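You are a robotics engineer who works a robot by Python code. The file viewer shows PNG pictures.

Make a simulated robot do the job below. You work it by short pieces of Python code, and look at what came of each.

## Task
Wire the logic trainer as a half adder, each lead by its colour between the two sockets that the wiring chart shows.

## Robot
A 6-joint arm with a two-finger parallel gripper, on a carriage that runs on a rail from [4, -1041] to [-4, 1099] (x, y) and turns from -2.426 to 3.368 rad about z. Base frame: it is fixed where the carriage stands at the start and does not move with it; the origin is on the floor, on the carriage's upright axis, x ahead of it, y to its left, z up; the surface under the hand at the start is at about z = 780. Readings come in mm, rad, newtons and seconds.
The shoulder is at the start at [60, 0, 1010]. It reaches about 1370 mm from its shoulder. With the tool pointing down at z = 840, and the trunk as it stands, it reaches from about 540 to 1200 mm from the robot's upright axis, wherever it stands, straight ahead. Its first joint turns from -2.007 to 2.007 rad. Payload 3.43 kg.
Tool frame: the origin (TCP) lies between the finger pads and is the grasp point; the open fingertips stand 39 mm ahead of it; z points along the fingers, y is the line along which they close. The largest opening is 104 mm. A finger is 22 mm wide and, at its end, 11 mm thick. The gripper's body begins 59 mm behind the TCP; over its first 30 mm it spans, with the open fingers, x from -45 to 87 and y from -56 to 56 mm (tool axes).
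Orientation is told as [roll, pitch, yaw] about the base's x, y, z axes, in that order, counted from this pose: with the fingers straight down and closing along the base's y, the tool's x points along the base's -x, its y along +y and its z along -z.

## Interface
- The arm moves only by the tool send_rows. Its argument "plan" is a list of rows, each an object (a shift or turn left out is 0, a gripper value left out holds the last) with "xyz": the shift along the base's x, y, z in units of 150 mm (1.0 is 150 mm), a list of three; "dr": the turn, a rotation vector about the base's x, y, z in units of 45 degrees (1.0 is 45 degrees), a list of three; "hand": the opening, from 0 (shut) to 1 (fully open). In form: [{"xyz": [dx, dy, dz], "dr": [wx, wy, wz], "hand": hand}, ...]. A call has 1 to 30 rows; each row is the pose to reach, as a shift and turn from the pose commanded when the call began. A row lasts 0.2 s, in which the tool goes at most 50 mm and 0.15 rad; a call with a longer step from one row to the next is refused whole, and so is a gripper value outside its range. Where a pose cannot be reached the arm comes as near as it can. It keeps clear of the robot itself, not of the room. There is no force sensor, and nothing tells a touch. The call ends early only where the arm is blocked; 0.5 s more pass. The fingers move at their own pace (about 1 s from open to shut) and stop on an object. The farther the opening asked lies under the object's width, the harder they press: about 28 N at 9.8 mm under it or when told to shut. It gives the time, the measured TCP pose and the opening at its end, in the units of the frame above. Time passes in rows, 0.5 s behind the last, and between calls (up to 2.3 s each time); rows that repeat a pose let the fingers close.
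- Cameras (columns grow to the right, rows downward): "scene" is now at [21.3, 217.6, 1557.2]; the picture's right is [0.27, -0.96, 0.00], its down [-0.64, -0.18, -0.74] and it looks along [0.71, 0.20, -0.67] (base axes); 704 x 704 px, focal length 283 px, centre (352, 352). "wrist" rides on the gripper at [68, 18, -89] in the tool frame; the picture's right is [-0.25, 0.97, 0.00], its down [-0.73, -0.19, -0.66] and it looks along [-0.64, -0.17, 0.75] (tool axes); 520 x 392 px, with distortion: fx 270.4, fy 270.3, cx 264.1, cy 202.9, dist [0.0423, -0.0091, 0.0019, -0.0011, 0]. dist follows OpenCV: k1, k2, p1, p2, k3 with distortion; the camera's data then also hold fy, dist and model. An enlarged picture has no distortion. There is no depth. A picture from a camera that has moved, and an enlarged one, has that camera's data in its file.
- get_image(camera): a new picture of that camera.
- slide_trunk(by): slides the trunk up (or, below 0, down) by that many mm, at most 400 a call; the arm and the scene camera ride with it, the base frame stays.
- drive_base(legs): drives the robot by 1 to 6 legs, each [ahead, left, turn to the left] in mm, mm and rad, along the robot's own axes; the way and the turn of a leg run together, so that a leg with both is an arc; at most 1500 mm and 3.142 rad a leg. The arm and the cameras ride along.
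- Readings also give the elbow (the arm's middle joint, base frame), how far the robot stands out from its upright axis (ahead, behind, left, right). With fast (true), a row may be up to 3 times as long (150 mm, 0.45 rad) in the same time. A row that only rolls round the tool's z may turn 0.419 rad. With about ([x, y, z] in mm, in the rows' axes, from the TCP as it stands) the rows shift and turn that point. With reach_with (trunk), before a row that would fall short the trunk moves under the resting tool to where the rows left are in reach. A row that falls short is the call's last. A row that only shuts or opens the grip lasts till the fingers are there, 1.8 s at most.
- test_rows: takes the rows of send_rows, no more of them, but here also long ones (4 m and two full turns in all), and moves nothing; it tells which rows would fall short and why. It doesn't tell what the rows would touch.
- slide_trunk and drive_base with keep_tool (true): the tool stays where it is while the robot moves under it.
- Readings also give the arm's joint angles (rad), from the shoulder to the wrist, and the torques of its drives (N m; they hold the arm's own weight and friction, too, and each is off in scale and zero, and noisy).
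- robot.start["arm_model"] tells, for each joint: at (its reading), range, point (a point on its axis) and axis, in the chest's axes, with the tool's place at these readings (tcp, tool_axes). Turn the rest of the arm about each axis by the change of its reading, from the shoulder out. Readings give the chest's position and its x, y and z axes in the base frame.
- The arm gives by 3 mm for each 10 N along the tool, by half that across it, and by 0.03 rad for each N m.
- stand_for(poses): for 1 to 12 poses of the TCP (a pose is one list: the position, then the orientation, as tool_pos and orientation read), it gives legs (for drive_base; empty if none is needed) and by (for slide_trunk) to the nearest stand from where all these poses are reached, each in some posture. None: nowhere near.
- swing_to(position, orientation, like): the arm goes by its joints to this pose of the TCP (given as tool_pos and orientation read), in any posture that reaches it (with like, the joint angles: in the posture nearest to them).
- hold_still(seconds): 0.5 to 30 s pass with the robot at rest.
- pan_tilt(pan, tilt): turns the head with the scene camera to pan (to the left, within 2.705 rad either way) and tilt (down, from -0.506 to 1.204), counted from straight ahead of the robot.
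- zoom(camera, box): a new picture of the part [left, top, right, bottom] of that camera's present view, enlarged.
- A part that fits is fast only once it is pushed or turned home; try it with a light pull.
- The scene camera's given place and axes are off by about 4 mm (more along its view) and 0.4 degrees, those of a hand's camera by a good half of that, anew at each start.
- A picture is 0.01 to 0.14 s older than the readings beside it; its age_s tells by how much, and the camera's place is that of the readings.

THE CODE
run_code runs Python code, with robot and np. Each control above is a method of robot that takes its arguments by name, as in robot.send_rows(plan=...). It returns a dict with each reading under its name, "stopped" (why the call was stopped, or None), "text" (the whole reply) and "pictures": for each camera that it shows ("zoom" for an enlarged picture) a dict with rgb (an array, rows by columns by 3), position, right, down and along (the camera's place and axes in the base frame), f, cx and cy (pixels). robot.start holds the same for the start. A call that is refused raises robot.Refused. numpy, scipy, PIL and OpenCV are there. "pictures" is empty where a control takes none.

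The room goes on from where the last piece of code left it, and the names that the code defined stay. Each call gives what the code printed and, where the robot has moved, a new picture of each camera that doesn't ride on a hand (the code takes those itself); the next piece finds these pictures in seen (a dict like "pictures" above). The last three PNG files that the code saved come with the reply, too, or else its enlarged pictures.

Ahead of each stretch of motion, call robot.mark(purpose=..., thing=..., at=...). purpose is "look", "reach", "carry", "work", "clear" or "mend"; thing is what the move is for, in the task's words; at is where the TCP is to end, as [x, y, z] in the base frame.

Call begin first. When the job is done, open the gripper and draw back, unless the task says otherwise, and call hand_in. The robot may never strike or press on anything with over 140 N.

Request:
begin()

```text
The code runs in /workdir/runs/start0.
t: 0.0
tool_pos: [989.1, -1.4, 1115.3]
orientation: [-0.001, 0.0, 0.001]
opening: 104.1
joint angles: [0.0, 0.733, 0.0, 1.299, 0.0, 1.112, 0.0]
joint torques: [-4.11, -69.04, -0.89, -16.26, 0.57, -0.22, -0.02]
elbow: [554.9, 1.8, 1491.8]
trunk travel left (down, up): [-625.0, 365.0]
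robot x, y, heading: [1.6, -0.7, 0.0]
stands out: [1042.0, 293.0, 1330.0, 1271.0]
chest position: [0.4, -0.5, 1009.7]
chest axes: [[1.0, 0.0, 0.0], [0.0, 1.0, 0.0], [0.0, 0.0, 1.0]]
head pan, tilt: [0.276, 0.733]
at 0 s; pictures: scene
```

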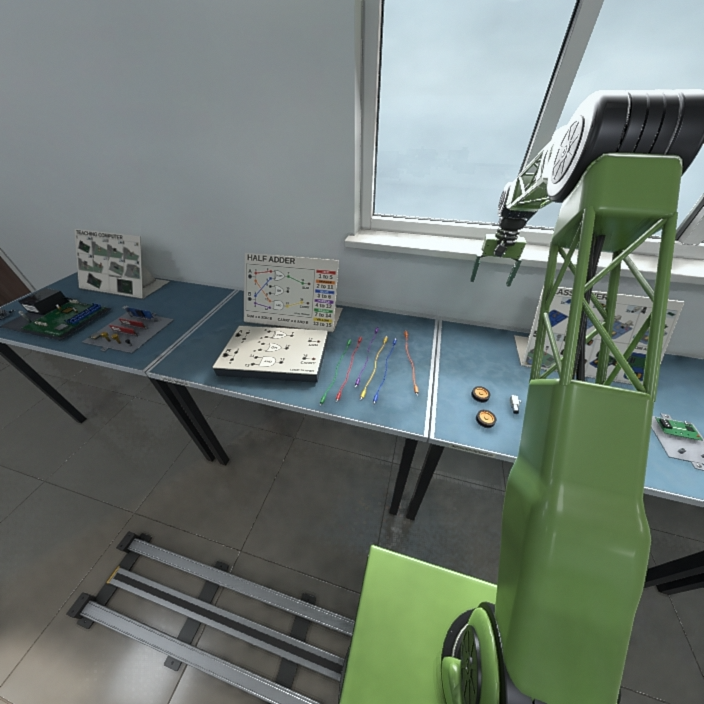

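```python
from PIL import Image
print(robot.start.keys())
print(robot.start['arm_model'])
for k,v in robot.start['pictures'].items(): print(k,{a:b for a,b in v.items() if a!='rgb'})
Z={}
for n,b in dict(chart=[232,240,349,357],board=[208,300,330,422],leads=[310,310,430,430]).items():
    r=robot.zoom(camera='scene',box=b); p=r['pictures']['zoom']; Z[n]=p
    print(n,p['rgb'].shape,{a:b for a,b in p.items() if a!='rgb'})
    Image.fromarray(p['rgb']).save(n+'.png')
```

```text
dict_keys(['stopped', 'text', 't', 'tool_pos', 'orientation', 'opening', 'joint angles', 'joint torques', 'elbow', 'trunk travel left (down, up)', 'robot x, y, heading', 'stands out', 'chest position', 'chest axes', 'head pan, tilt', 'pictures', 'arm_model'])
{'at': [0.00052, 0.73234, 0.0, 1.29818, -0.00017, 1.1109, -0.00035], 'range': [[-1.95477, 1.95477], [-0.31416, 2.70526], [0.0, 0.0], [0.03491, 2.56563], [-2.86234, 2.86234], [-2.00713, 2.00713], [-3.00197, 3.00197]], 'point': [[60.0, 0.0, -100.0], [60.0, 0.0, 0.0], [198.4, -0.1, 153.9], [555.9, -0.2, 482.1], [708.4, -0.3, 458.3], [988.7, -0.4, 319.5], [988.7, -0.4, 249.5]], 'axis': [[0.0, 0.0, -1.0], [0.0005, 1.0, 0.0], [0.0, 0.0, 0.0], [0.0005, 1.0, 0.0], [0.8961, -0.0004, -0.4438], [0.0004, 1.0, -0.0001], [0.0, -0.0001, -1.0]], 'slides': [False, False, False, False, False, False, False], 'tcp': [988.7, -0.4, 105.0], 'tool_axes': [[-1.0, 0.0001, 0.0], [0.0001, 1.0, -0.0001], [0.0, -0.0001, -1.0]]}
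scene {'position': array([  21.3,  217.6, 1557.2]), 'right': array([ 0.272 , -0.9623,  0.    ]), 'down': array([-0.6445, -0.1821, -0.7426]), 'along': array([ 0.7146,  0.202 , -0.6697]), 'f': 283.0, 'cx': 352.0, 'cy': 352.0, 'age_s': 0.031}
wrist {'position': array([ 920.6,   18.8, 1203.8]), 'right': array([ 0.2533,  0.9674, -0.0016]), 'down': array([ 0.7294, -0.19  ,  0.6572]), 'along': array([ 0.6355, -0.1676, -0.7537]), 'f': 270.4, 'cx': 264.1, 'cy': 202.9, 'fy': 270.3, 'dist': array([ 0.0423, -0.0091,  0.0019, -0.0011,  0.    ]), 'model': 'radial', 'age_s': 0.048}
chart (704, 704, 3) {'position': array([  21.3,  217.6, 1557.2]), 'right': array([ 0.272 , -0.9623,  0.    ]), 'down': array([-0.6445, -0.1821, -0.7426]), 'along': array([ 0.7146,  0.202 , -0.6697]), 'f': 1702.8, 'cx': 722.1, 'cy': 673.9, 'age_s': 0.031}
board (704, 704, 3) {'position': array([  21.3,  217.6, 1557.2]), 'right': array([ 0.272 , -0.9623,  0.    ]), 'down': array([-0.6445, -0.1821, -0.7426]), 'along': array([ 0.7146,  0.202 , -0.6697]), 'f': 1633.0, 'cx': 831.0, 'cy': 300.1, 'age_s': 0.031}
leads (704, 704, 3) {'position': array([  21.3,  217.6, 1557.2]), 'right': array([ 0.272 , -0.9623,  0.    ]), 'down': array([-0.6445, -0.1821, -0.7426]), 'along': array([ 0.7146,  0.202 , -0.6697]), 'f': 1660.2, 'cx': 246.4, 'cy': 246.4, 'age_s': 0.031}
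at 0 s; pictures: chart.png, board.png, leads.png
```

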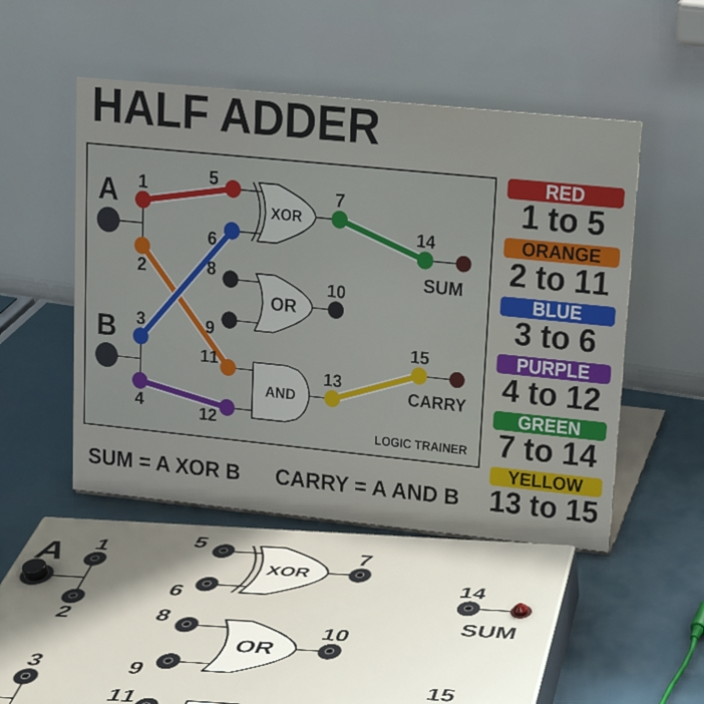

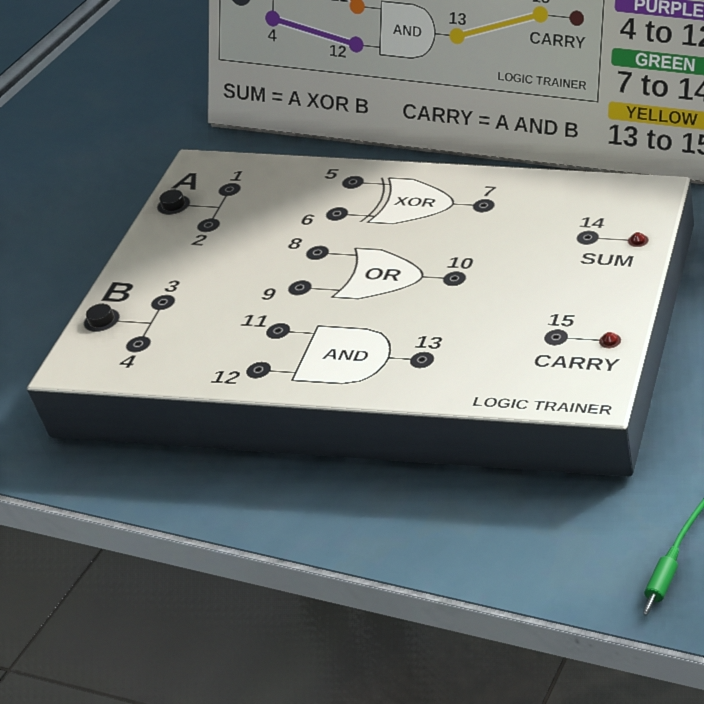

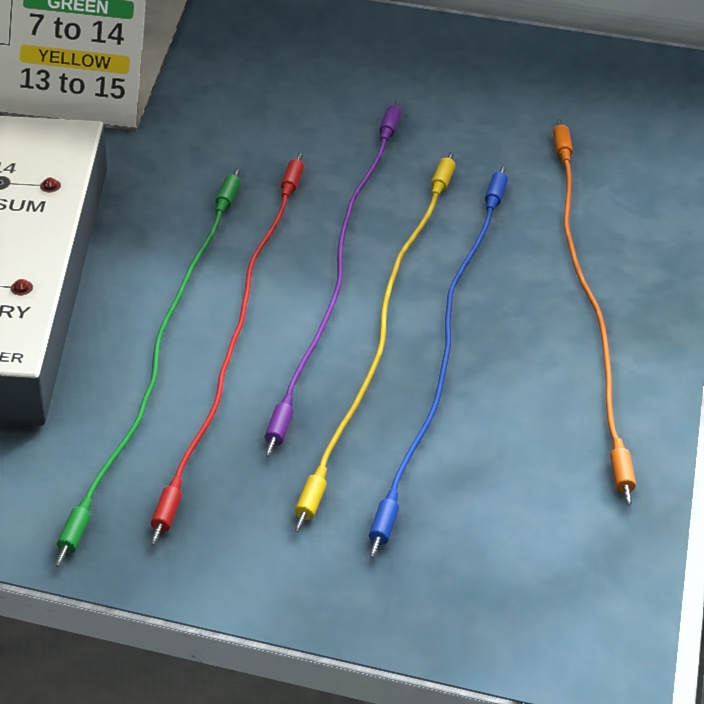

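```python
import cv2
from scipy.spatial.transform import Rotation as Rot
np.set_printoptions(precision=2,suppress=True,linewidth=150)
def ray(p,u,v):
    if 'dist' in p and p['dist'] is not None:
        K=np.array([[p['f'],0,p['cx']],[0,p.get('fy',p['f']),p['cy']],[0,0,1.]])
        x,y=cv2.undistortPoints(np.array([[[u,v]]],float),K,np.array(p['dist']))[0,0]
    else:
        x=(u-p['cx'])/p['f'];y=(v-p['cy'])/p.get('fy',p['f'])
    d=np.array(p['right'])*x+np.array(p['down'])*y+np.array(p['along'])
    return np.array(p['position'],float),d/np.linalg.norm(d)
def onz(p,u,v,z):
    o,d=ray(p,u,v); return o+d*(z-o[2])/d[2]
def proj(p,X):
    d=np.array(X,float)-p['position']; x=d@p['right']/(d@p['along']); y=d@p['down']/(d@p['along'])
    if 'dist' in p and p['dist'] is not None:
        k1,k2,p1,p2,k3=p['dist']; r2=x*x+y*y; s=1+k1*r2+k2*r2*r2
        x,y=x*s+2*p1*x*y+p2*(r2+2*x*x), y*s+p1*(r2+2*y*y)+2*p2*x*y
    return np.array([p['cx']+p['f']*x,p['cy']+p.get('fy',p['f'])*y])
L=Z['leads']
pl={'green':[(62,563),(66,546),(82,505),(220,208),(237,170)],'red':[(155,543),(160,526),(175,485),(287,192),(301,154)],'purple':[(269,455),(274,439),(287,402),(386,136),(397,101)],'yellow':[(299,530),(305,514),(320,474),(438,190),(452,153)],'blue':[(373,556),(378,539),(390,499),(492,204),(503,167)],'orange':[(629,503),(626,487),(620,448),(565,158),(560,120)]}
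for k,v in pl.items(): print(k,[onz(L,*q,787) for q in v])
B=Z['board']
sk={1:(229,189),2:(208,225),3:(163,302),4:(138,344),5:(352,182),6:(336,214),7:(483,205),8:(317,253),9:(299,288),10:(454,278),11:(277,331),12:(258,370),13:(421,359),14:(587,237),15:(555,337)}
print('bottom corners',onz(B,50,436,780),onz(B,632,475,780))
for z in (820,830,840): print(z,onz(B,28,389,z),onz(B,627,428,z),onz(B,182,150,z),onz(B,690,177,z))
for k,v in sk.items(): print(k,onz(B,*v,828))
for n,b in dict(a=[315,370,365,420],b=[335,320,385,370],c=[280,335,330,385]).items():
    r=robot.zoom(camera='scene',box=b); p=r['pictures']['zoom']; Z[n]=p
    Image.fromarray(p['rgb']).save(n+'.png')
```

```text
green [array([554.33, 477.86, 787.  ]), array([566.32, 479.89, 787.  ]), array([597.23, 481.33, 787.  ]), array([877.26, 479.06, 787.  ]), array([921.41, 479.16, 787.  ])]
red [array([582.35, 431.13, 787.  ]), array([594.91, 432.17, 787.  ]), array([626.68, 433.07, 787.  ]), array([907.27, 437.71, 787.  ]), array([952.12, 438.83, 787.  ])]
purple [array([664.63, 385.19, 787.  ]), array([677.89, 385.61, 787.  ]), array([709.77, 385.75, 787.  ]), array([990.17, 382.98, 787.  ]), array([1034.86,  384.03,  787.  ])]
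yellow [array([614.14, 353.36, 787.  ]), array([626.53, 352.91, 787.  ]), array([658.52, 351.75, 787.  ]), array([938.99, 333.68, 787.  ]), array([983.61, 331.76, 787.  ])]
blue [array([607.54, 307.81, 787.  ]), array([620.25, 307.67, 787.  ]), array([651.15, 307.21, 787.  ]), array([934.2, 293.7, 787. ]), array([977.65, 292.87, 787.  ])]
orange [array([686.64, 170.56, 787.  ]), array([698.43, 173.59, 787.  ]), array([728.32, 180.44, 787.  ]), array([1000.45,  250.63,  787.  ]), array([1045.09,  260.42,  787.  ])]
bottom corners [585.34 905.1  780.  ] [656.58 528.55 780.  ]
820 [587.87 908.24 820.  ] [659.53 529.5  820.  ] [837.31 954.48 820.  ] [909.82 576.54 820.  ]
830 [580.18 898.88 830.  ] [650.87 525.27 830.  ] [826.24 944.49 830.  ] [897.77 571.67 830.  ]
840 [572.5  889.51 840.  ] [642.21 521.04 840.  ] [815.17 934.49 840.  ] [885.72 566.8  840.  ]
1 [796.43 887.87 828.  ]
2 [756.15 880.2  828.  ]
3 [676.58 865.1  828.  ]
4 [636.5  857.79 828.  ]
5 [827.96 806.45 828.  ]
6 [791.65 799.64 828.  ]
7 [829.32 703.78 828.  ]
8 [749.71 791.42 828.  ]
9 [713.79 785.03 828.  ]
10 [751.47 689.21 828.  ]
11 [671.98 777.51 828.  ]
12 [636.24 770.48 828.  ]
13 [673.63 675.17 828.  ]
14 [816.32 618.97 828.  ]
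15 [716.07 600.56 828.  ]
at 0 s; pictures: a.png, b.png, c.png
```

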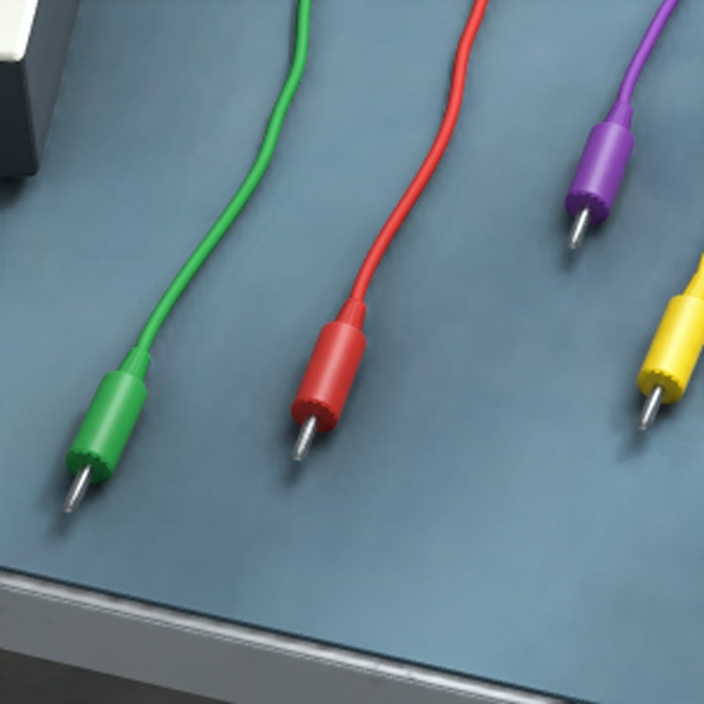

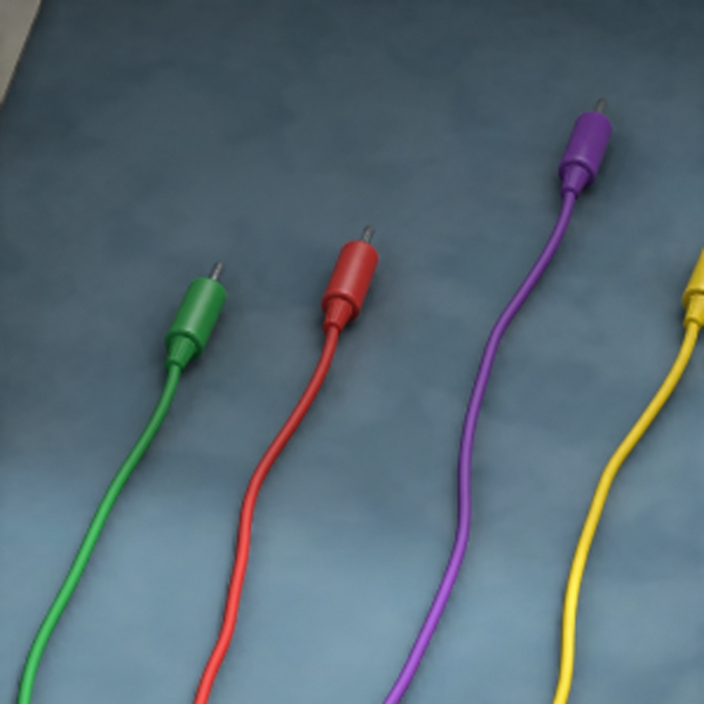

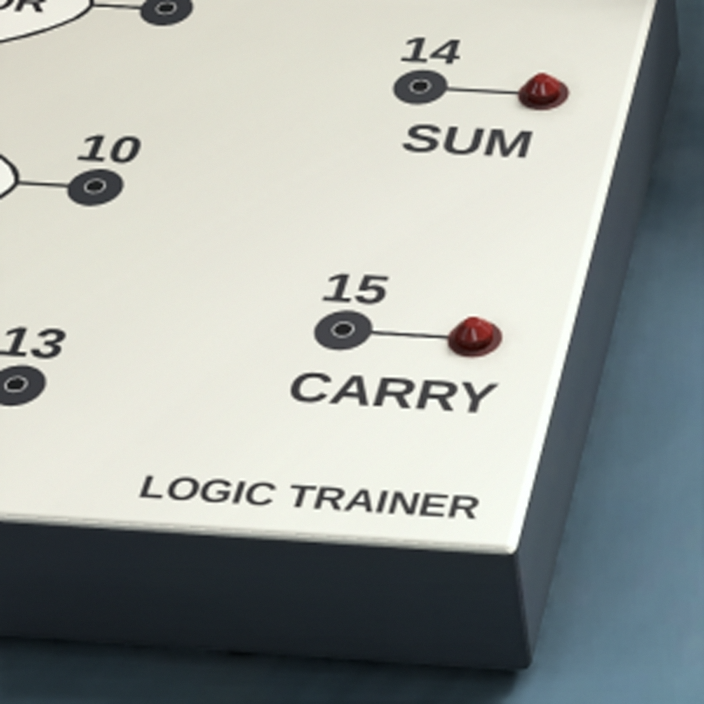

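```python
r=robot.zoom(camera='scene',box=[445,175,562,292]); Z['grip']=r['pictures']['zoom']; Image.fromarray(Z['grip']['rgb']).save('a.png')
r=robot.get_image(camera='wrist'); W0=r['pictures']['wrist']; Image.fromarray(W0['rgb']).resize((1040,784)).save('b.png')
print(r['text'])
r=robot.zoom(camera='scene',box=[130,200,470,540]); Image.fromarray(r['pictures']['zoom']['rgb']).save('c.png')
C=Z['chart']
print('chart base',onz(C,73,490,780),onz(C,610,552,780),onz(C,664,410,780))
print('table edge',onz(L,0,582,780),onz(L,520,702,780),onz(B,0,497,780), 'back',onz(L,704,48,780))
import inspect
print([m for m in dir(robot) if not m.startswith('_')])
```

```text
taken
chart base [918.5  993.47 780.  ] [957.7  568.53 780.  ] [1149.66  586.23  780.  ]
table edge [536.98 509.6  780.  ] [539.64 211.76 780.  ] [531.57 903.18 780.  ] back [1180.62  162.11  780.  ]
['Refused', 'start']
at 0 s; pictures: a.png, b.png, c.png
```

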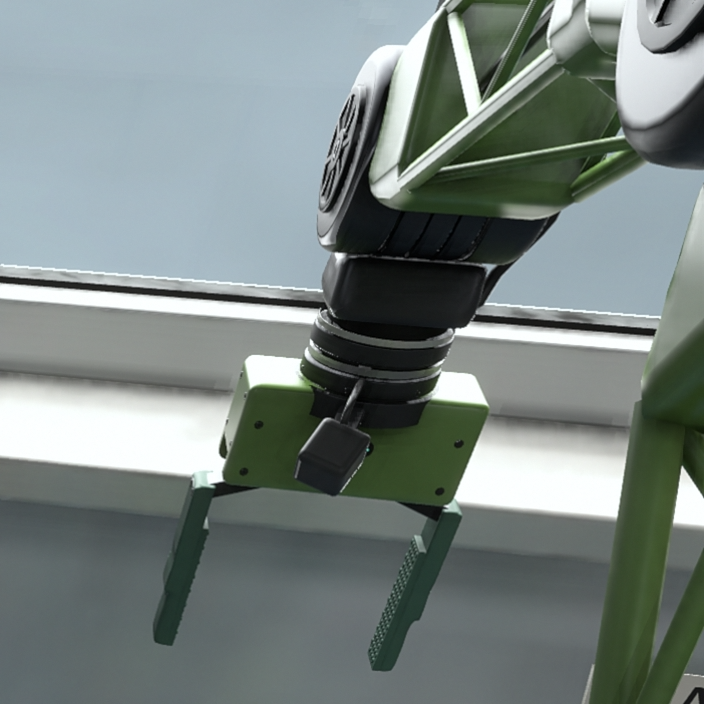

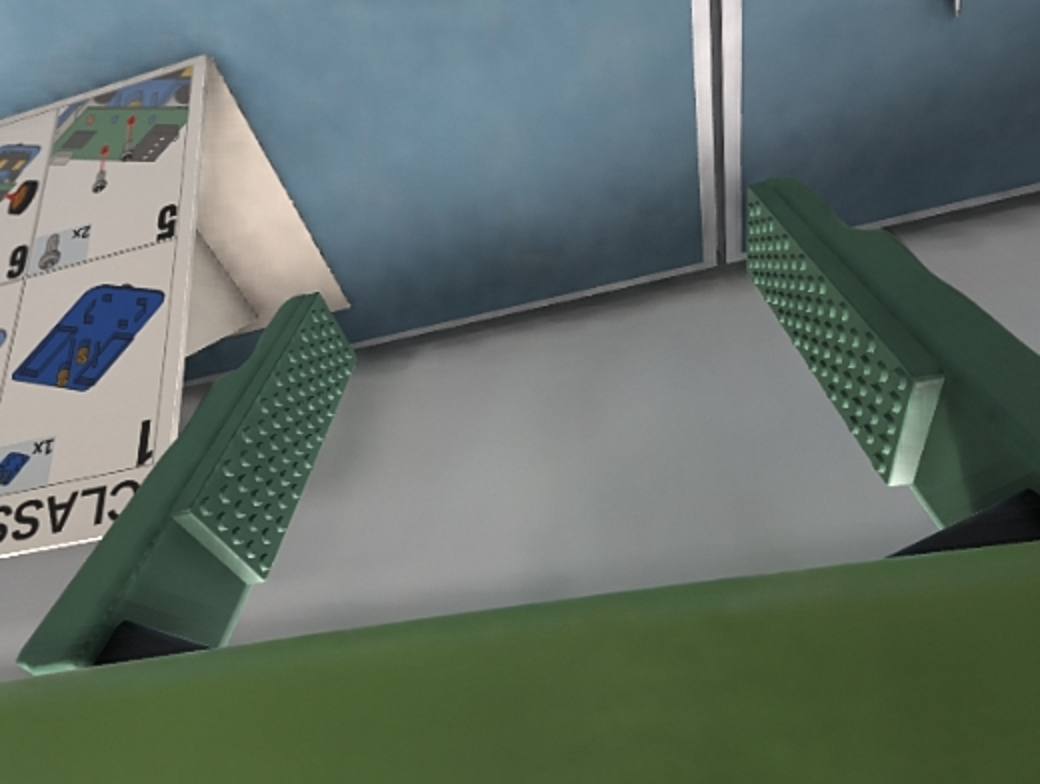

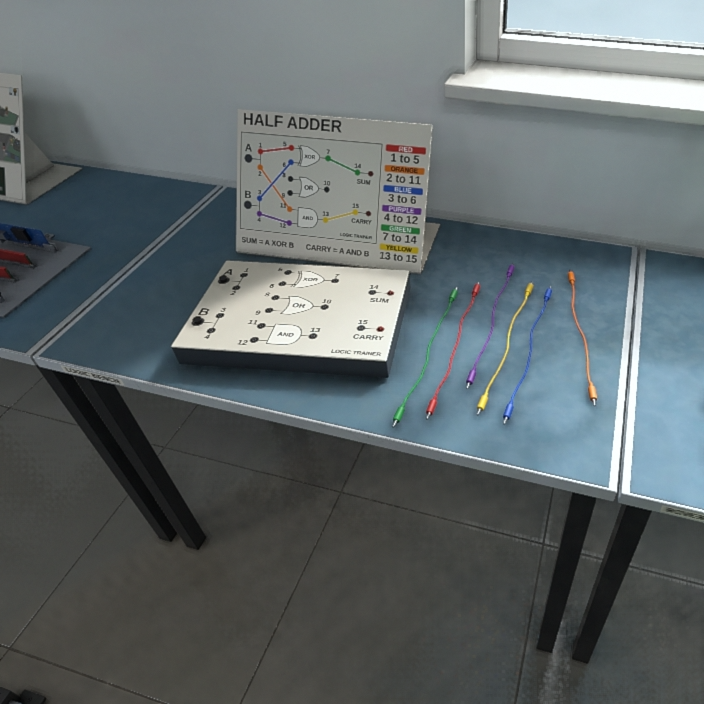

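```python
R0=np.diag([-1.,1,-1])
def Rof(o): return Rot.from_euler('xyz',o).as_matrix()@R0
def oof(R): return Rot.from_matrix(R@R0.T).as_euler('xyz')
st=robot.start
Rt=Rof(st['orientation']); pt=np.array(st['tool_pos'])
def totool(p,R,t):
    q=dict(p); q['position']=R.T@(np.array(p['position'])-t)
    for k in('right','down','along'): q[k]=R.T@np.array(p[k])
    return q
Wt=totool(W0,Rt,pt)
np.set_printoptions(precision=4)
print({k:v for k,v in Wt.items() if k!='rgb'})
np.set_printoptions(precision=2)
def onplane(p,u,v,n,c):
    o,d=ray(p,u,v); n=np.array(n,float); return o+d*(c-o@n)/(d@n)
for y,pts in ((-52,[(318,292),(357,357),(191,513),(265,582)]),(52,[(749,185),(748,268),(914,381),(890,486)])):
    for q in pts: print(y,onplane(Wt,q[0]/2-.25,q[1]/2-.25,(0,1,0),y))
for q in [(0,682),(520,597),(1038,542)]:
    print('body edge',onplane(Wt,q[0]/2,q[1]/2,(0,0,1),-59))
G=totool(Z['grip'],Rt,pt)
for q in [(225,480),(455,503),(245,388),(488,408)]: print('body',onplane(G,*q,(1,0,0),25))
for q in [(298,480),(335,495),(370,440),(330,415)]: print('cam',onplane(G,*q,(1,0,0),80))
for lean in (0,30,60):
    print('chart top',onplane(C,80,77,(1,0.09,0),918.5+.09*993+lean),onplane(C,641,122,(1,0.09,0),918.5+.09*993+lean))
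for n,b in dict(a=[120,130,220,205],b=[330,70,430,145]).items():
    r=robot.zoom(camera='wrist',box=b); p=r['pictures']['zoom']; Z['w'+n]=p
    print(p['rgb'].shape,{a:b for a,b in p.items() if a!='rgb'})
    Image.fromarray(p['rgb']).save(n+'.png')
```

```text
{'position': array([ 68.4798,  20.18  , -88.5202]), 'right': array([-0.2543,  0.9671,  0.0006]), 'down': array([-0.7292, -0.1914, -0.657 ]), 'along': array([-0.6353, -0.1675,  0.7539]), 'f': 270.4, 'cx': 264.1, 'cy': 202.9, 'fy': 270.3, 'dist': array([ 0.0423, -0.0091,  0.0019, -0.0011,  0.    ]), 'model': 'radial', 'age_s': 0.048}
-52 [ 13.17 -52.    39.97]
-52 [ -8.95 -52.    40.36]
-52 [ 12.32 -52.   -31.79]
-52 [ -9.28 -52.   -31.87]
52 [21.66 52.   19.59]
52 [ 3.59 52.   19.73]
52 [ 20.75  52.   -40.44]
52 [  3.    52.   -40.94]
body edge [ 16.96 -59.69 -59.  ]
body edge [ 18.39   6.12 -59.  ]
body edge [ 16.58  53.56 -59.  ]
body [ 25.    60.1  -73.71]
body [ 25.   -50.46 -74.35]
body [  25.     64.29 -120.86]
body [  25.    -47.76 -122.31]
cam [ 80.    36.89 -98.93]
cam [ 80.    18.3  -93.57]
cam [  80.     11.87 -121.29]
cam [  80.     32.8  -130.99]
chart top [ 927.12  897.22 1114.66] [ 959.82  533.88 1115.  ]
chart top [ 955.22  918.3  1100.93] [ 988.94  543.7  1101.28]
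chart top [ 983.33  939.39 1087.2 ] [1018.05  553.51 1087.56]
(392, 520, 3) {'position': array([ 920.6,   18.8, 1203.8]), 'right': array([ 0.25,  0.97, -0.  ]), 'down': array([ 0.73, -0.19,  0.66]), 'along': array([ 0.64, -0.17, -0.75]), 'f': 1416.0, 'cx': 747.5, 'cy': 380.8, 'age_s': 0.048}
(392, 520, 3) {'position': array([ 920.6,   18.8, 1203.8]), 'right': array([ 0.25,  0.97, -0.  ]), 'down': array([ 0.73, -0.19,  0.66]), 'along': array([ 0.64, -0.17, -0.75]), 'f': 1420.8, 'cx': -342.0, 'cy': 692.7, 'age_s': 0.048}
at 0 s; pictures: a.png, b.png
```

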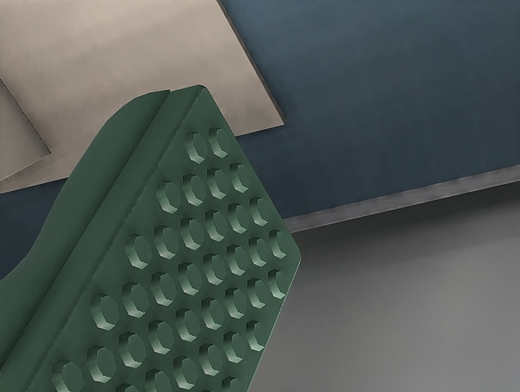

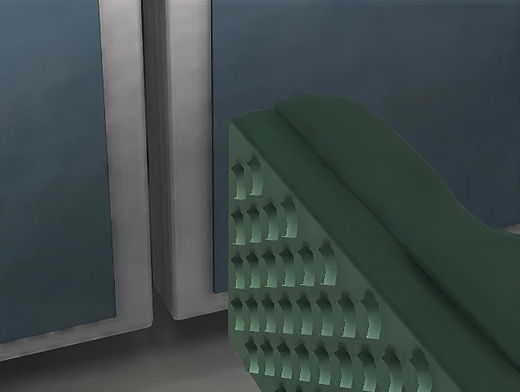

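```python
AM=robot.start['arm_model']; J=[0,1,3,4,5,6]
PT=np.array(AM['point'])[J]; AX=np.array(AM['axis'])[J]; AX/=np.linalg.norm(AX,axis=1)[:,None]; Q0=np.array(AM['at'])[J]; RG=np.array(AM['range'])[J]
def fk(q,chest):
    R=np.eye(3);t=np.zeros(3);ax=[];pp=[]
    for i in range(6):
        ax.append(R@AX[i]);pp.append(R@PT[i]+t+chest)
        Ri=Rot.from_rotvec(AX[i]*(q[i]-Q0[i])).as_matrix()
        t=t+R@(PT[i]-Ri@PT[i]);R=R@Ri
    return R@np.array(AM['tcp'])+t+chest,R@R0,np.array(ax),np.array(pp)
def ik(p,R,q,chest,n=60):
    q=np.array(q,float)
    for _ in range(n):
        t,Rc,ax,pp=fk(q,chest)
        e=np.r_[(p-t)/300,Rot.from_matrix(R@Rc.T).as_rotvec()]
        if np.abs(e).max()<1e-5:break
        Jm=np.vstack([np.cross(ax,t-pp).T/300,ax.T])
        dq=np.linalg.solve(Jm.T@Jm+1e-5*np.eye(6),Jm.T@e); q+=dq*min(1,.3/np.abs(dq).max())
    return q,np.abs(e).max()
ez=np.array([0,0,1.]); D=np.radians
def hdir(a): return np.array([np.cos(D(a)),np.sin(D(a)),0])
def Rgrasp(az,th=45):   # az: direction in which the pin points; camera on top
    a=hdir(az); z=np.sin(D(th))*a-np.cos(D(th))*ez; x=np.cos(D(th))*a+np.sin(D(th))*ez
    return np.c_[x,np.cross(z,x),z]
def Rins(psi,th=45):    # psi: direction in which the fingers point; pin down
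    d=hdir(psi); z=np.cos(D(th))*d-np.sin(D(th))*ez; x=-np.sin(D(th))*d-np.cos(D(th))*ez
    return np.c_[x,np.cross(z,x),z]
from scipy.spatial.transform import Slerp
def chain(poses,q,chest,verbose=True):
    t,R,_,_=fk(q,chest)
    for name,p,Rn in poses:
        s=Slerp([0,1],Rot.from_matrix([R,Rn])); qs=[]
        for a in np.linspace(0,1,16)[1:]:
            q,e=ik(t+(p-t)*a,s(a).as_matrix(),q,chest); qs.append(q)
        qs=np.array(qs); bad=((qs<RG[:,0])|(qs>RG[:,1])).any(0)
        if verbose: print(f'{name:8s}',q,'min|q6| %.2f'%np.abs(qs[:,4]).min(),'err %.3f'%e,'LIMIT' if bad.any() else '',np.where(bad)[0] if bad.any() else '')
        t,R=p,Rn
    return q
S={k:onz(B,*v,824) for k,v in sk.items()}
def tcp_at(g,R): return g-R@np.array([5,0,35.])
for by,bz in ((400,1010),(400,860)):
    ch=np.array([0,by,bz]);print(by,bz)
    Rg=Rgrasp(185);
    chain([('pick',tcp_at(np.array([610,432,787.]),Rg),Rg),
      ('up',np.array([700,480,1130.]),Rgrasp(215,0)),
      ('s1',tcp_at(S[1]+18*ez,Rins(-79)),Rins(-79)),
      ('up',tcp_at(S[1]+150*ez+hdir(-79)*80,Rins(-79)),Rgrasp(185,20)),
      ('pick2',tcp_at(S[1]+hdir(-79)*240+7*ez,Rgrasp(-79)),Rgrasp(-79)),
      ('up',tcp_at(S[5]+100*ez+hdir(-79)*80,Rgrasp(-79,0)),Rgrasp(-79,0)),
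      ('s5',tcp_at(S[5]+18*ez,Rins(101)),Rins(101)),
      ('pick',tcp_at(np.array([715,177,787.]),Rg),Rg),
      ],Q0,ch)
```

```text
400 1010
pick     [-0.07  0.91  1.98 -0.02  1.03 -0.01] min|q6| 1.03 err 0.000  
up       [-0.12  0.36  2.   -0.    0.78 -0.49] min|q6| 0.78 err 0.000  
s1       [-0.75  1.04  1.34 -0.67  1.32  2.49] min|q6| 0.55 err 0.000  
up       [-0.49  0.83  1.39  0.14  1.25  0.34] min|q6| 0.97 err 0.000  
pick2    [-0.52  0.95  1.64 -0.87  1.06 -0.6 ] min|q6| 1.06 err 0.000  
up       [-0.4   0.76  1.63 -0.    0.75 -1.36] min|q6| 0.75 err 0.000  
s5       [-0.29  0.91  1.72  1.18  0.87 -2.44] min|q6| 0.68 err 0.000  
pick     [ 0.24  1.    1.66 -0.24  1.25 -0.16] min|q6| 0.72 err 0.000  
400 860
pick     [-0.07  0.71  1.97 -0.02  1.24 -0.01] min|q6| 1.12 err 0.000  
up       [-0.12  0.25  1.8  -0.    1.09 -0.49] min|q6| 1.09 err 0.000  
s1       [-0.75  0.9   1.3  -0.65  1.46  2.38] min|q6| 0.81 err 0.000  
up       [-0.49  0.73  1.25  0.13  1.49  0.37] min|q6| 1.18 err 0.000  
pick2    [-0.52  0.79  1.61 -0.8   1.19 -0.76] min|q6| 1.19 err 0.000  
up       [-0.4   0.63  1.52 -0.    0.99 -1.36] min|q6| 0.99 err 0.000  
s5       [-0.29  0.74  1.68  1.04  0.96 -2.21] min|q6| 0.88 err 0.000  
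pick     [ 0.24  0.83  1.65 -0.23  1.43 -0.2 ] min|q6| 0.89 err 0.000
at 0 s; pictures: none, as the robot has not moved
```

```python
robot.mark(purpose='reach',thing='red lead',at=[989,400,1115])
r=robot.drive_base(legs=[[0,400,0]]); print(r['text']); last=r
P=robot.get_image(camera='scene')['pictures']['scene']
def szoom(X,half=59,name=None,P_=None):
    P_=P_ or robot.get_image(camera='scene')['pictures']['scene']
    u,v=proj(P_,X); u=int(round(u));v=int(round(v))
    p=robot.zoom(camera='scene',box=[u-half,v-half,u+half,v+half])['pictures']['zoom']
    if name: Image.fromarray(p['rgb']).save(name)
    return p
Z['board2']=szoom([745,738,824],62,'a.png')
Z['leads2']=szoom([650,360,787],62,'b.png')
Z['leads3']=szoom([900,360,787],59,'c.png')
```

```text
t: 2.8
tool_pos: [988.8, 399.4, 1114.7]
orientation: [-0.001, 0.0, 0.001]
opening: 104.1
joint angles: [0.0, 0.733, 0.0, 1.299, 0.0, 1.112, 0.0]
joint torques: [-5.88, -70.15, 0.29, -16.6, 0.32, -0.05, 0.24]
elbow: [553.0, 398.9, 1490.7]
trunk travel left (down, up): [-625.0, 365.0]
robot x, y, heading: [-3.3, 398.9, -0.003]
stands out: [1042.0, 293.0, 929.0, 1672.0]
chest position: [-1.9, 399.7, 1009.6]
chest axes: [[1.0, -0.0008, 0.0], [0.0008, 1.0, 0.0], [0.0, 0.0, 1.0]]
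head pan, tilt: [0.276, 0.733]
at 3 s; pictures: scene, a.png, b.png, c.png
```

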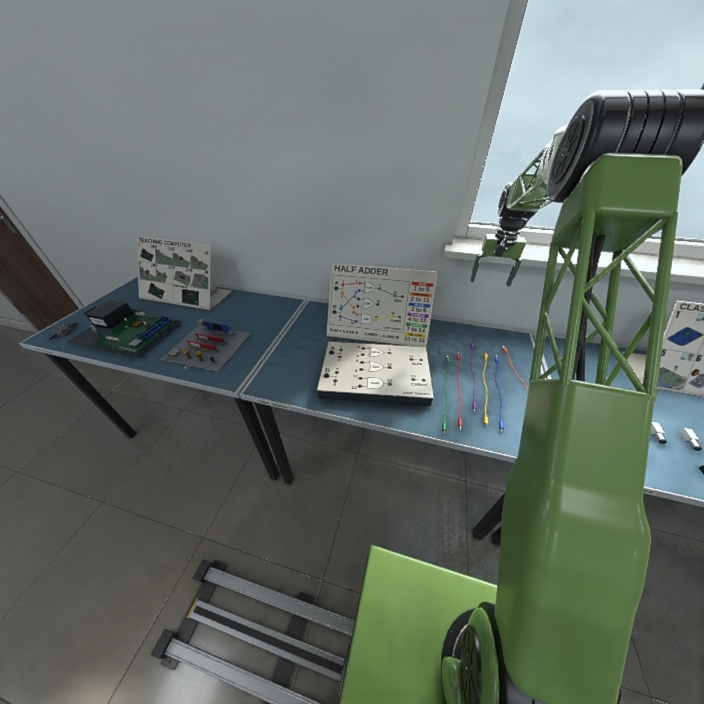

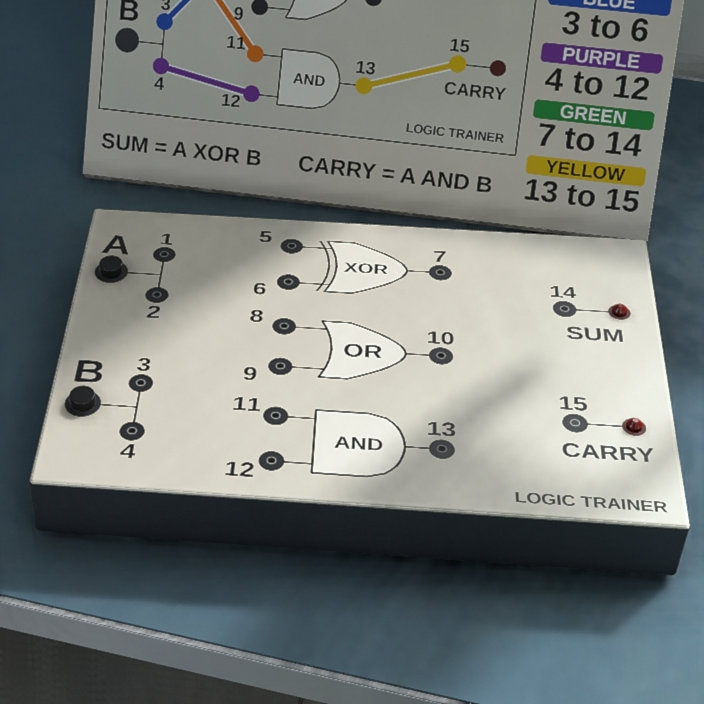

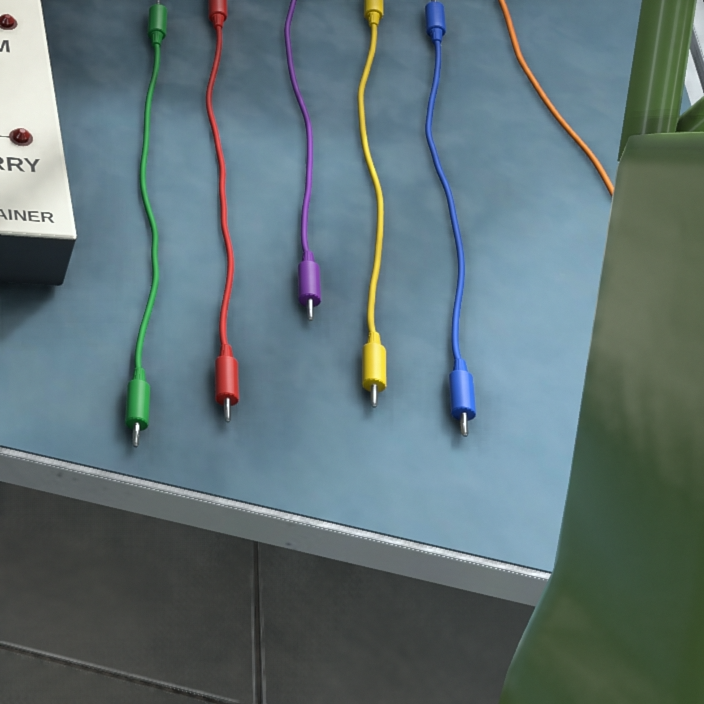

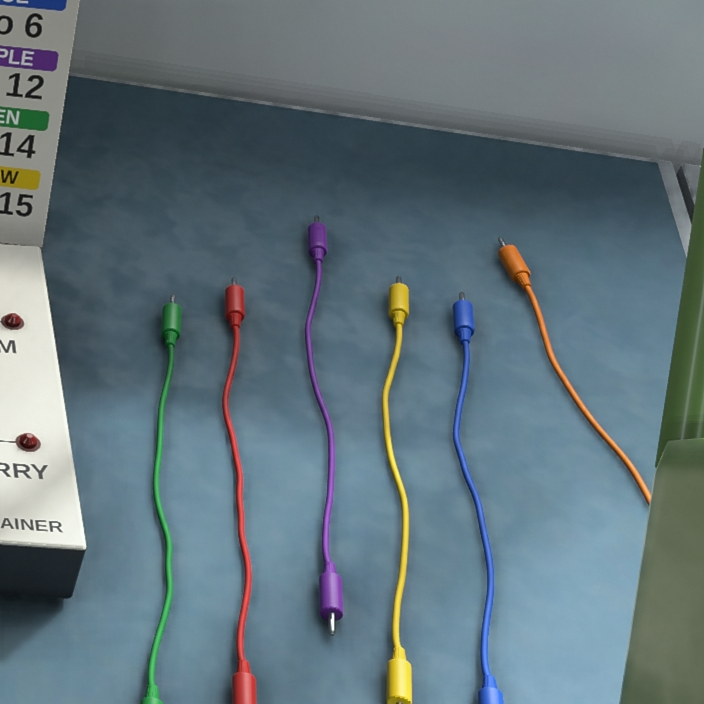

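```python
from scipy.ndimage import map_coordinates
from scipy.optimize import least_squares
def projN(p,X):
    d=np.atleast_2d(X)-p['position']; w=d@p['along']; x=d@p['right']/w; y=d@p['down']/w
    if p.get('dist') is not None:
        k1,k2,p1,p2,k3=p['dist']; r2=x*x+y*y; s=1+k1*r2+k2*r2*r2
        x,y=x*s+2*p1*x*y+p2*(r2+2*x*x), y*s+p1*(r2+2*y*y)+2*p2*x*y
    return np.c_[p['cx']+p['f']*x,p['cy']+p.get('fy',p['f'])*y]
def samp(img,uv): return map_coordinates(img,[uv[:,1],uv[:,0]],order=1,mode='nearest')
def ringfit(p,c,r0=7,it=3,span=2.5):
    g=p['rgb'].astype(float).mean(2); c=np.array(c,float)
    for _ in range(it):
        pts=[]
        for a in np.linspace(0,2*np.pi,72,endpoint=False):
            rr=np.linspace(r0-span,r0+span,61); X=c+np.outer(rr,[np.cos(a),np.sin(a),0]); v=samp(g,projN(p,X))
            lo,hi=v[:8].mean(),v[-8:].mean()
            if hi-lo<25: continue
            i=np.argmax(v>(lo+hi)/2)
            if i==0: continue
            f=((lo+hi)/2-v[i-1])/(v[i]-v[i-1]); pts.append(X[i-1]+f*(X[i]-X[i-1]))
        pts=np.array(pts)
        s=least_squares(lambda w:np.linalg.norm(pts[:,:2]-w[:2],axis=1)-w[2],[c[0],c[1],r0],loss='cauchy',f_scale=.15)
        c[:2]=s.x[:2]; r0=s.x[2]
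    return c,r0,len(pts),np.median(np.abs(s.fun))
def tri(rays):
    A=np.zeros((3,3));b=np.zeros(3)
    for o,d in rays: M=np.eye(3)-np.outer(d,d);A+=M;b+=M@o
    X=np.linalg.solve(A,b); return X,[np.linalg.norm(np.cross(X-o,d)) for o,d in rays]
B2=Z['board2']
sk2={1:(164,254),2:(156,295),3:(140,383),4:(131,431),5:(291,246),6:(288,282),7:(440,272),8:(284,326),9:(280,366),10:(441,355),11:(275,415),12:(271,461),13:(441,449),14:(564,309),15:(574,423)}
S2={}
for k in sk:
    c1,r1,n1,e1=ringfit(B,onz(B,*sk[k],824)); c2,r2,n2,e2=ringfit(B2,onz(B2,*sk2[k],824))
    X,e=tri([ray(B,*proj(B,c1)),ray(B2,*proj(B2,c2))]); S2[k]=c2
    print(k,c1,c2,'r %.2f %.2f'%(r1,r2),X,np.round(e[0],2))
L2=Z['leads2'];L3=Z['leads3']
for k,q in dict(green=(135,446),red=(227,421),purple=(311,319),yellow=(374,406),blue=(465,435)).items(): print(k,tri([ray(L,*pl[k][0]),ray(L2,*q)]))
for k,q in dict(green=(173,295),red=(234,277),purple=(317,215),yellow=(398,276),blue=(462,292),orange=(501,238)).items(): print(k,tri([ray(L,*pl[k][4]),ray(L3,*q)]))
print(tri([ray(B,632,475),ray(B2,675,574)]),tri([ray(B,627,428),ray(B2,689,526)]),tri([ray(B,28,389),ray(B2,31,482)]))
```

```text
1 [800.59 891.34 824.  ] [803.11 884.39 824.  ] r 7.56 7.59 [786.96 879.12 837.94] 0.82
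2 [760.45 883.86 824.  ] [762.89 876.94 824.  ] r 7.55 7.60 [747.65 871.86 837.84] 0.82
3 [680.17 868.92 824.  ] [682.52 862.07 824.  ] r 7.52 7.55 [669.03 857.35 837.63] 0.83
4 [640.1  861.46 824.  ] [642.34 854.64 824.  ] r 7.52 7.55 [629.76 850.12 837.49] 0.82
5 [832.67 809.43 824.  ] [835.29 802.18 824.  ] r 7.55 7.54 [818.13 798.45 838.27] 0.83
6 [796.56 802.73 824.  ] [799.09 795.47 824.  ] r 7.53 7.56 [782.72 791.9  838.22] 0.82
7 [833.54 706.16 824.  ] [836.24 698.49 824.  ] r 7.53 7.57 [818.55 696.83 838.69] 0.85
8 [754.38 794.89 824.  ] [756.92 787.68 824.  ] r 7.52 7.57 [741.44 784.27 838.14] 0.85
9 [718.3  788.19 824.  ] [720.67 780.98 824.  ] r 7.53 7.55 [706.09 777.75 838.02] 0.81
10 [755.28 691.65 824.  ] [757.74 683.99 824.  ] r 7.53 7.59 [741.86 682.65 838.56] 0.81
11 [676.13 780.36 824.  ] [678.47 773.15 824.  ] r 7.51 7.58 [664.74 770.08 837.99] 0.83
12 [640.   773.61 824.  ] [642.3  766.47 824.  ] r 7.51 7.58 [629.4  763.56 837.83] 0.83
13 [676.89 677.07 824.  ] [679.25 669.5  824.  ] r 7.50 7.67 [665.18 668.47 838.34] 0.83
14 [820.53 620.9  824.  ] [823.19 612.93 824.  ] r 7.57 7.59 [805.51 613.06 838.94] 0.84
15 [720.11 602.27 824.  ] [722.56 594.37 824.  ] r 7.56 7.63 [707.24 594.88 838.71] 0.83
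green (array([551.91, 476.75, 790.18]), [np.float64(0.18190444618943896), np.float64(0.1819044461894512)])
red (array([578.91, 429.68, 792.47]), [np.float64(0.43544249954885844), np.float64(0.4354424995489307)])
purple (array([659.67, 383.73, 794.24]), [np.float64(0.8274960766453571), np.float64(0.8274960766453955)])
yellow (array([610.01, 352.33, 793.11]), [np.float64(0.45561271857955965), np.float64(0.45561271857956454)])
blue (array([602.72, 306.98, 794.61]), [np.float64(0.7681352527509804), np.float64(0.7681352527510574)])
green (array([911.98, 476.15, 797.08]), [np.float64(1.53181997968114), np.float64(1.53181997968114)])
red (array([944.32, 436.79, 795.05]), [np.float64(1.2293691526408743), np.float64(1.2293691526409405)])
purple (array([1023.15,  381.97,  797.81]), [np.float64(1.520481703633326), np.float64(1.5204817036333533)])
yellow (array([975.21, 330.69, 795.19]), [np.float64(1.1523305286649013), np.float64(1.152330528664699)])
blue (array([966.43, 291.93, 797.77]), [np.float64(1.350849458349954), np.float64(1.3508494583499409)])
orange (array([1035.17,  259.99,  795.79]), [np.float64(1.0587692982871921), np.float64(1.0587692982870751)])
(array([645.8 , 523.  , 794.33]), [np.float64(0.7205619453771297), np.float64(0.7205619453770004)]) (array([647.2 , 523.04, 836.1 ]), [np.float64(1.215871508118372), np.float64(1.2158715081184808)]) (array([577.6 , 894.83, 834.91]), [np.float64(0.9424175059763944), np.float64(0.9424175059763598)])
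at 3 s; pictures: none, as the robot has not moved
```

```python
from scipy.interpolate import PchipInterpolator
GT=np.array([-6.76,0,34.76])   # grip point in tool axes
def Rs(s): return Rgrasp(s[3],s[4])
def tcp_of(s): return np.array(s[:3])-Rs(s)@GT
cmdR=Rof(last['orientation']); cmdp=np.array(last['tool_pos'])
cur=np.r_[cmdp+cmdR@GT,180,0,104.]
def mkpath(wps,v=44,w=0.14,start=None,ramp=True):
    W=np.array([cur if start is None else start]+[list(x) for x in wps],float)
    def cost(a,b): return max(np.linalg.norm(tcp_of(a)-tcp_of(b))/v,np.linalg.norm(np.array(a[:3])-b[:3])/v,Rot.from_matrix(Rs(a)@Rs(b).T).magnitude()/w)
    seg=[]
    for a,b in zip(W[:-1],W[1:]):
        xs=[a+(b-a)*t for t in np.linspace(0,1,9)]; seg.append(max(sum(cost(x,y) for x,y in zip(xs[:-1],xs[1:])),.05))
    T=np.r_[0,np.cumsum(seg)]; f=PchipInterpolator(T,W) if len(W)>2 else (lambda t:W[0]+np.multiply.outer(np.asarray(t)/T[-1],W[1]-W[0]))
    tt=np.linspace(0,T[-1],400); X=f(tt); c=np.r_[0,np.cumsum([cost(a,b)+1e-6 for a,b in zip(X[:-1],X[1:])])]
    n=max(1,int(np.ceil(c[-1]+(1 if ramp else 0)))); st=np.ones(n)
    if ramp and n>2: st[0]=.6; st[-1]=.4
    u=np.cumsum(st)/st.sum()*c[-1]
    out=f(np.interp(u,c,tt)); out[-1]=W[-1]; return out
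def rows_of(path,p0,R0_):
    return [dict(xyz=((tcp_of(s)-p0)/150).tolist(),dr=(Rot.from_matrix(Rs(s)@R0_.T).as_rotvec()/D(45)).tolist(),hand=float(np.clip(s[5]/104,0,1))) for s in path]
def qnow(): return np.array(last['joint angles'])[J]
def check(path):
    q=qnow(); ch=np.array(last['chest position']); qs=[]
    for s in path: q,e=ik(tcp_of(s),Rs(s),q,ch); qs.append(q); assert e<1e-3
    qs=np.array(qs); m=np.minimum(qs-RG[:,0],RG[:,1]-qs).min(0)
    return dict(n=len(path),margin=m.round(2),q6=np.abs(qs[:,4]).min().round(2),step=np.abs(np.diff(np.vstack([qnow(),qs]),axis=0)).max(0).round(2))
def Gmeas(r=None):
    r=r or last; return np.array(r['tool_pos'])+Rof(r['orientation'])@GT
def send(path):
    global cur,cmdp,cmdR,last
    path=np.array(path,float); c=check(path); assert c['margin'].min()>0.02,c
    k=int(np.ceil(len(path)/30))
    for part in np.array_split(path,k):
        last=robot.send_rows(plan=rows_of(part,cmdp,cmdR))
        cur=part[-1].copy(); cmdp=tcp_of(cur); cmdR=Rs(cur)
        if last['stopped']: print('STOPPED',last['text']); raise RuntimeError('stopped')
    print('t',last['t'],'rows',len(path),'G',Gmeas(),'err',Gmeas()-cur[:3],'rot',Rot.from_matrix(Rof(last['orientation'])@cmdR.T).as_rotvec()*1000,'open',last['opening'],'tq',last['joint torques'])
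def go(wps,**k): send(mkpath(wps,**k))
def mark(p,t,s): robot.mark(purpose=p,thing=t,at=[float(x) for x in tcp_of(np.array(s,float))])
def wimg(name=None,sc=2):
    p=robot.get_image(camera='wrist')['pictures']['wrist']; p['tp']=np.array(last['tool_pos']); p['tR']=Rof(last['orientation'])
    if name: Image.fromarray(p['rgb']).resize((520*sc,392*sc),Image.BICUBIC).save(name)
    return p
def wzoom(c,hw=60,name=None,sc=2):
    u,v=c; hh=hw*392/520
    u=min(max(u,hw),520-hw); v=min(max(v,hh),392-hh)
    p=robot.zoom(camera='wrist',box=[float(u-hw),float(v-hh),float(u+hw),float(v+hh)])['pictures']['zoom']; p['tp']=np.array(last['tool_pos']); p['tR']=Rof(last['orientation'])
    if name: Image.fromarray(p['rgb']).resize((p['rgb'].shape[1]*sc,p['rgb'].shape[0]*sc),Image.BICUBIC).save(name)
    return p
tgt=[614,431,905,184,45,32]
print(check(mkpath([tgt])))
mark('reach','red lead',tgt); go([tgt])
W1=wimg('a.png'); W1z=wzoom(proj(W1,[605,431,790]),45,'b.png')
szoom(Gmeas()+[60,0,50],59,'c.png');
```

```text
{'n': 11, 'margin': array([1.9 , 1.  , 0.58, 2.85, 0.8 , 2.99]), 'q6': np.float64(1.13), 'step': array([0.01, 0.02, 0.08, 0.  , 0.02, 0.  ])}
t 5.5 rows 11 G [612.96 430.98 904.33] err [-1.04 -0.02 -0.67] rot [-3.5  -0.63 -3.28] open 31.9 tq [-4.0, -63.75, -1.68, -9.73, 0.61, 1.02, 0.03]
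at 5 s; pictures: scene, a.png, b.png, c.png
```

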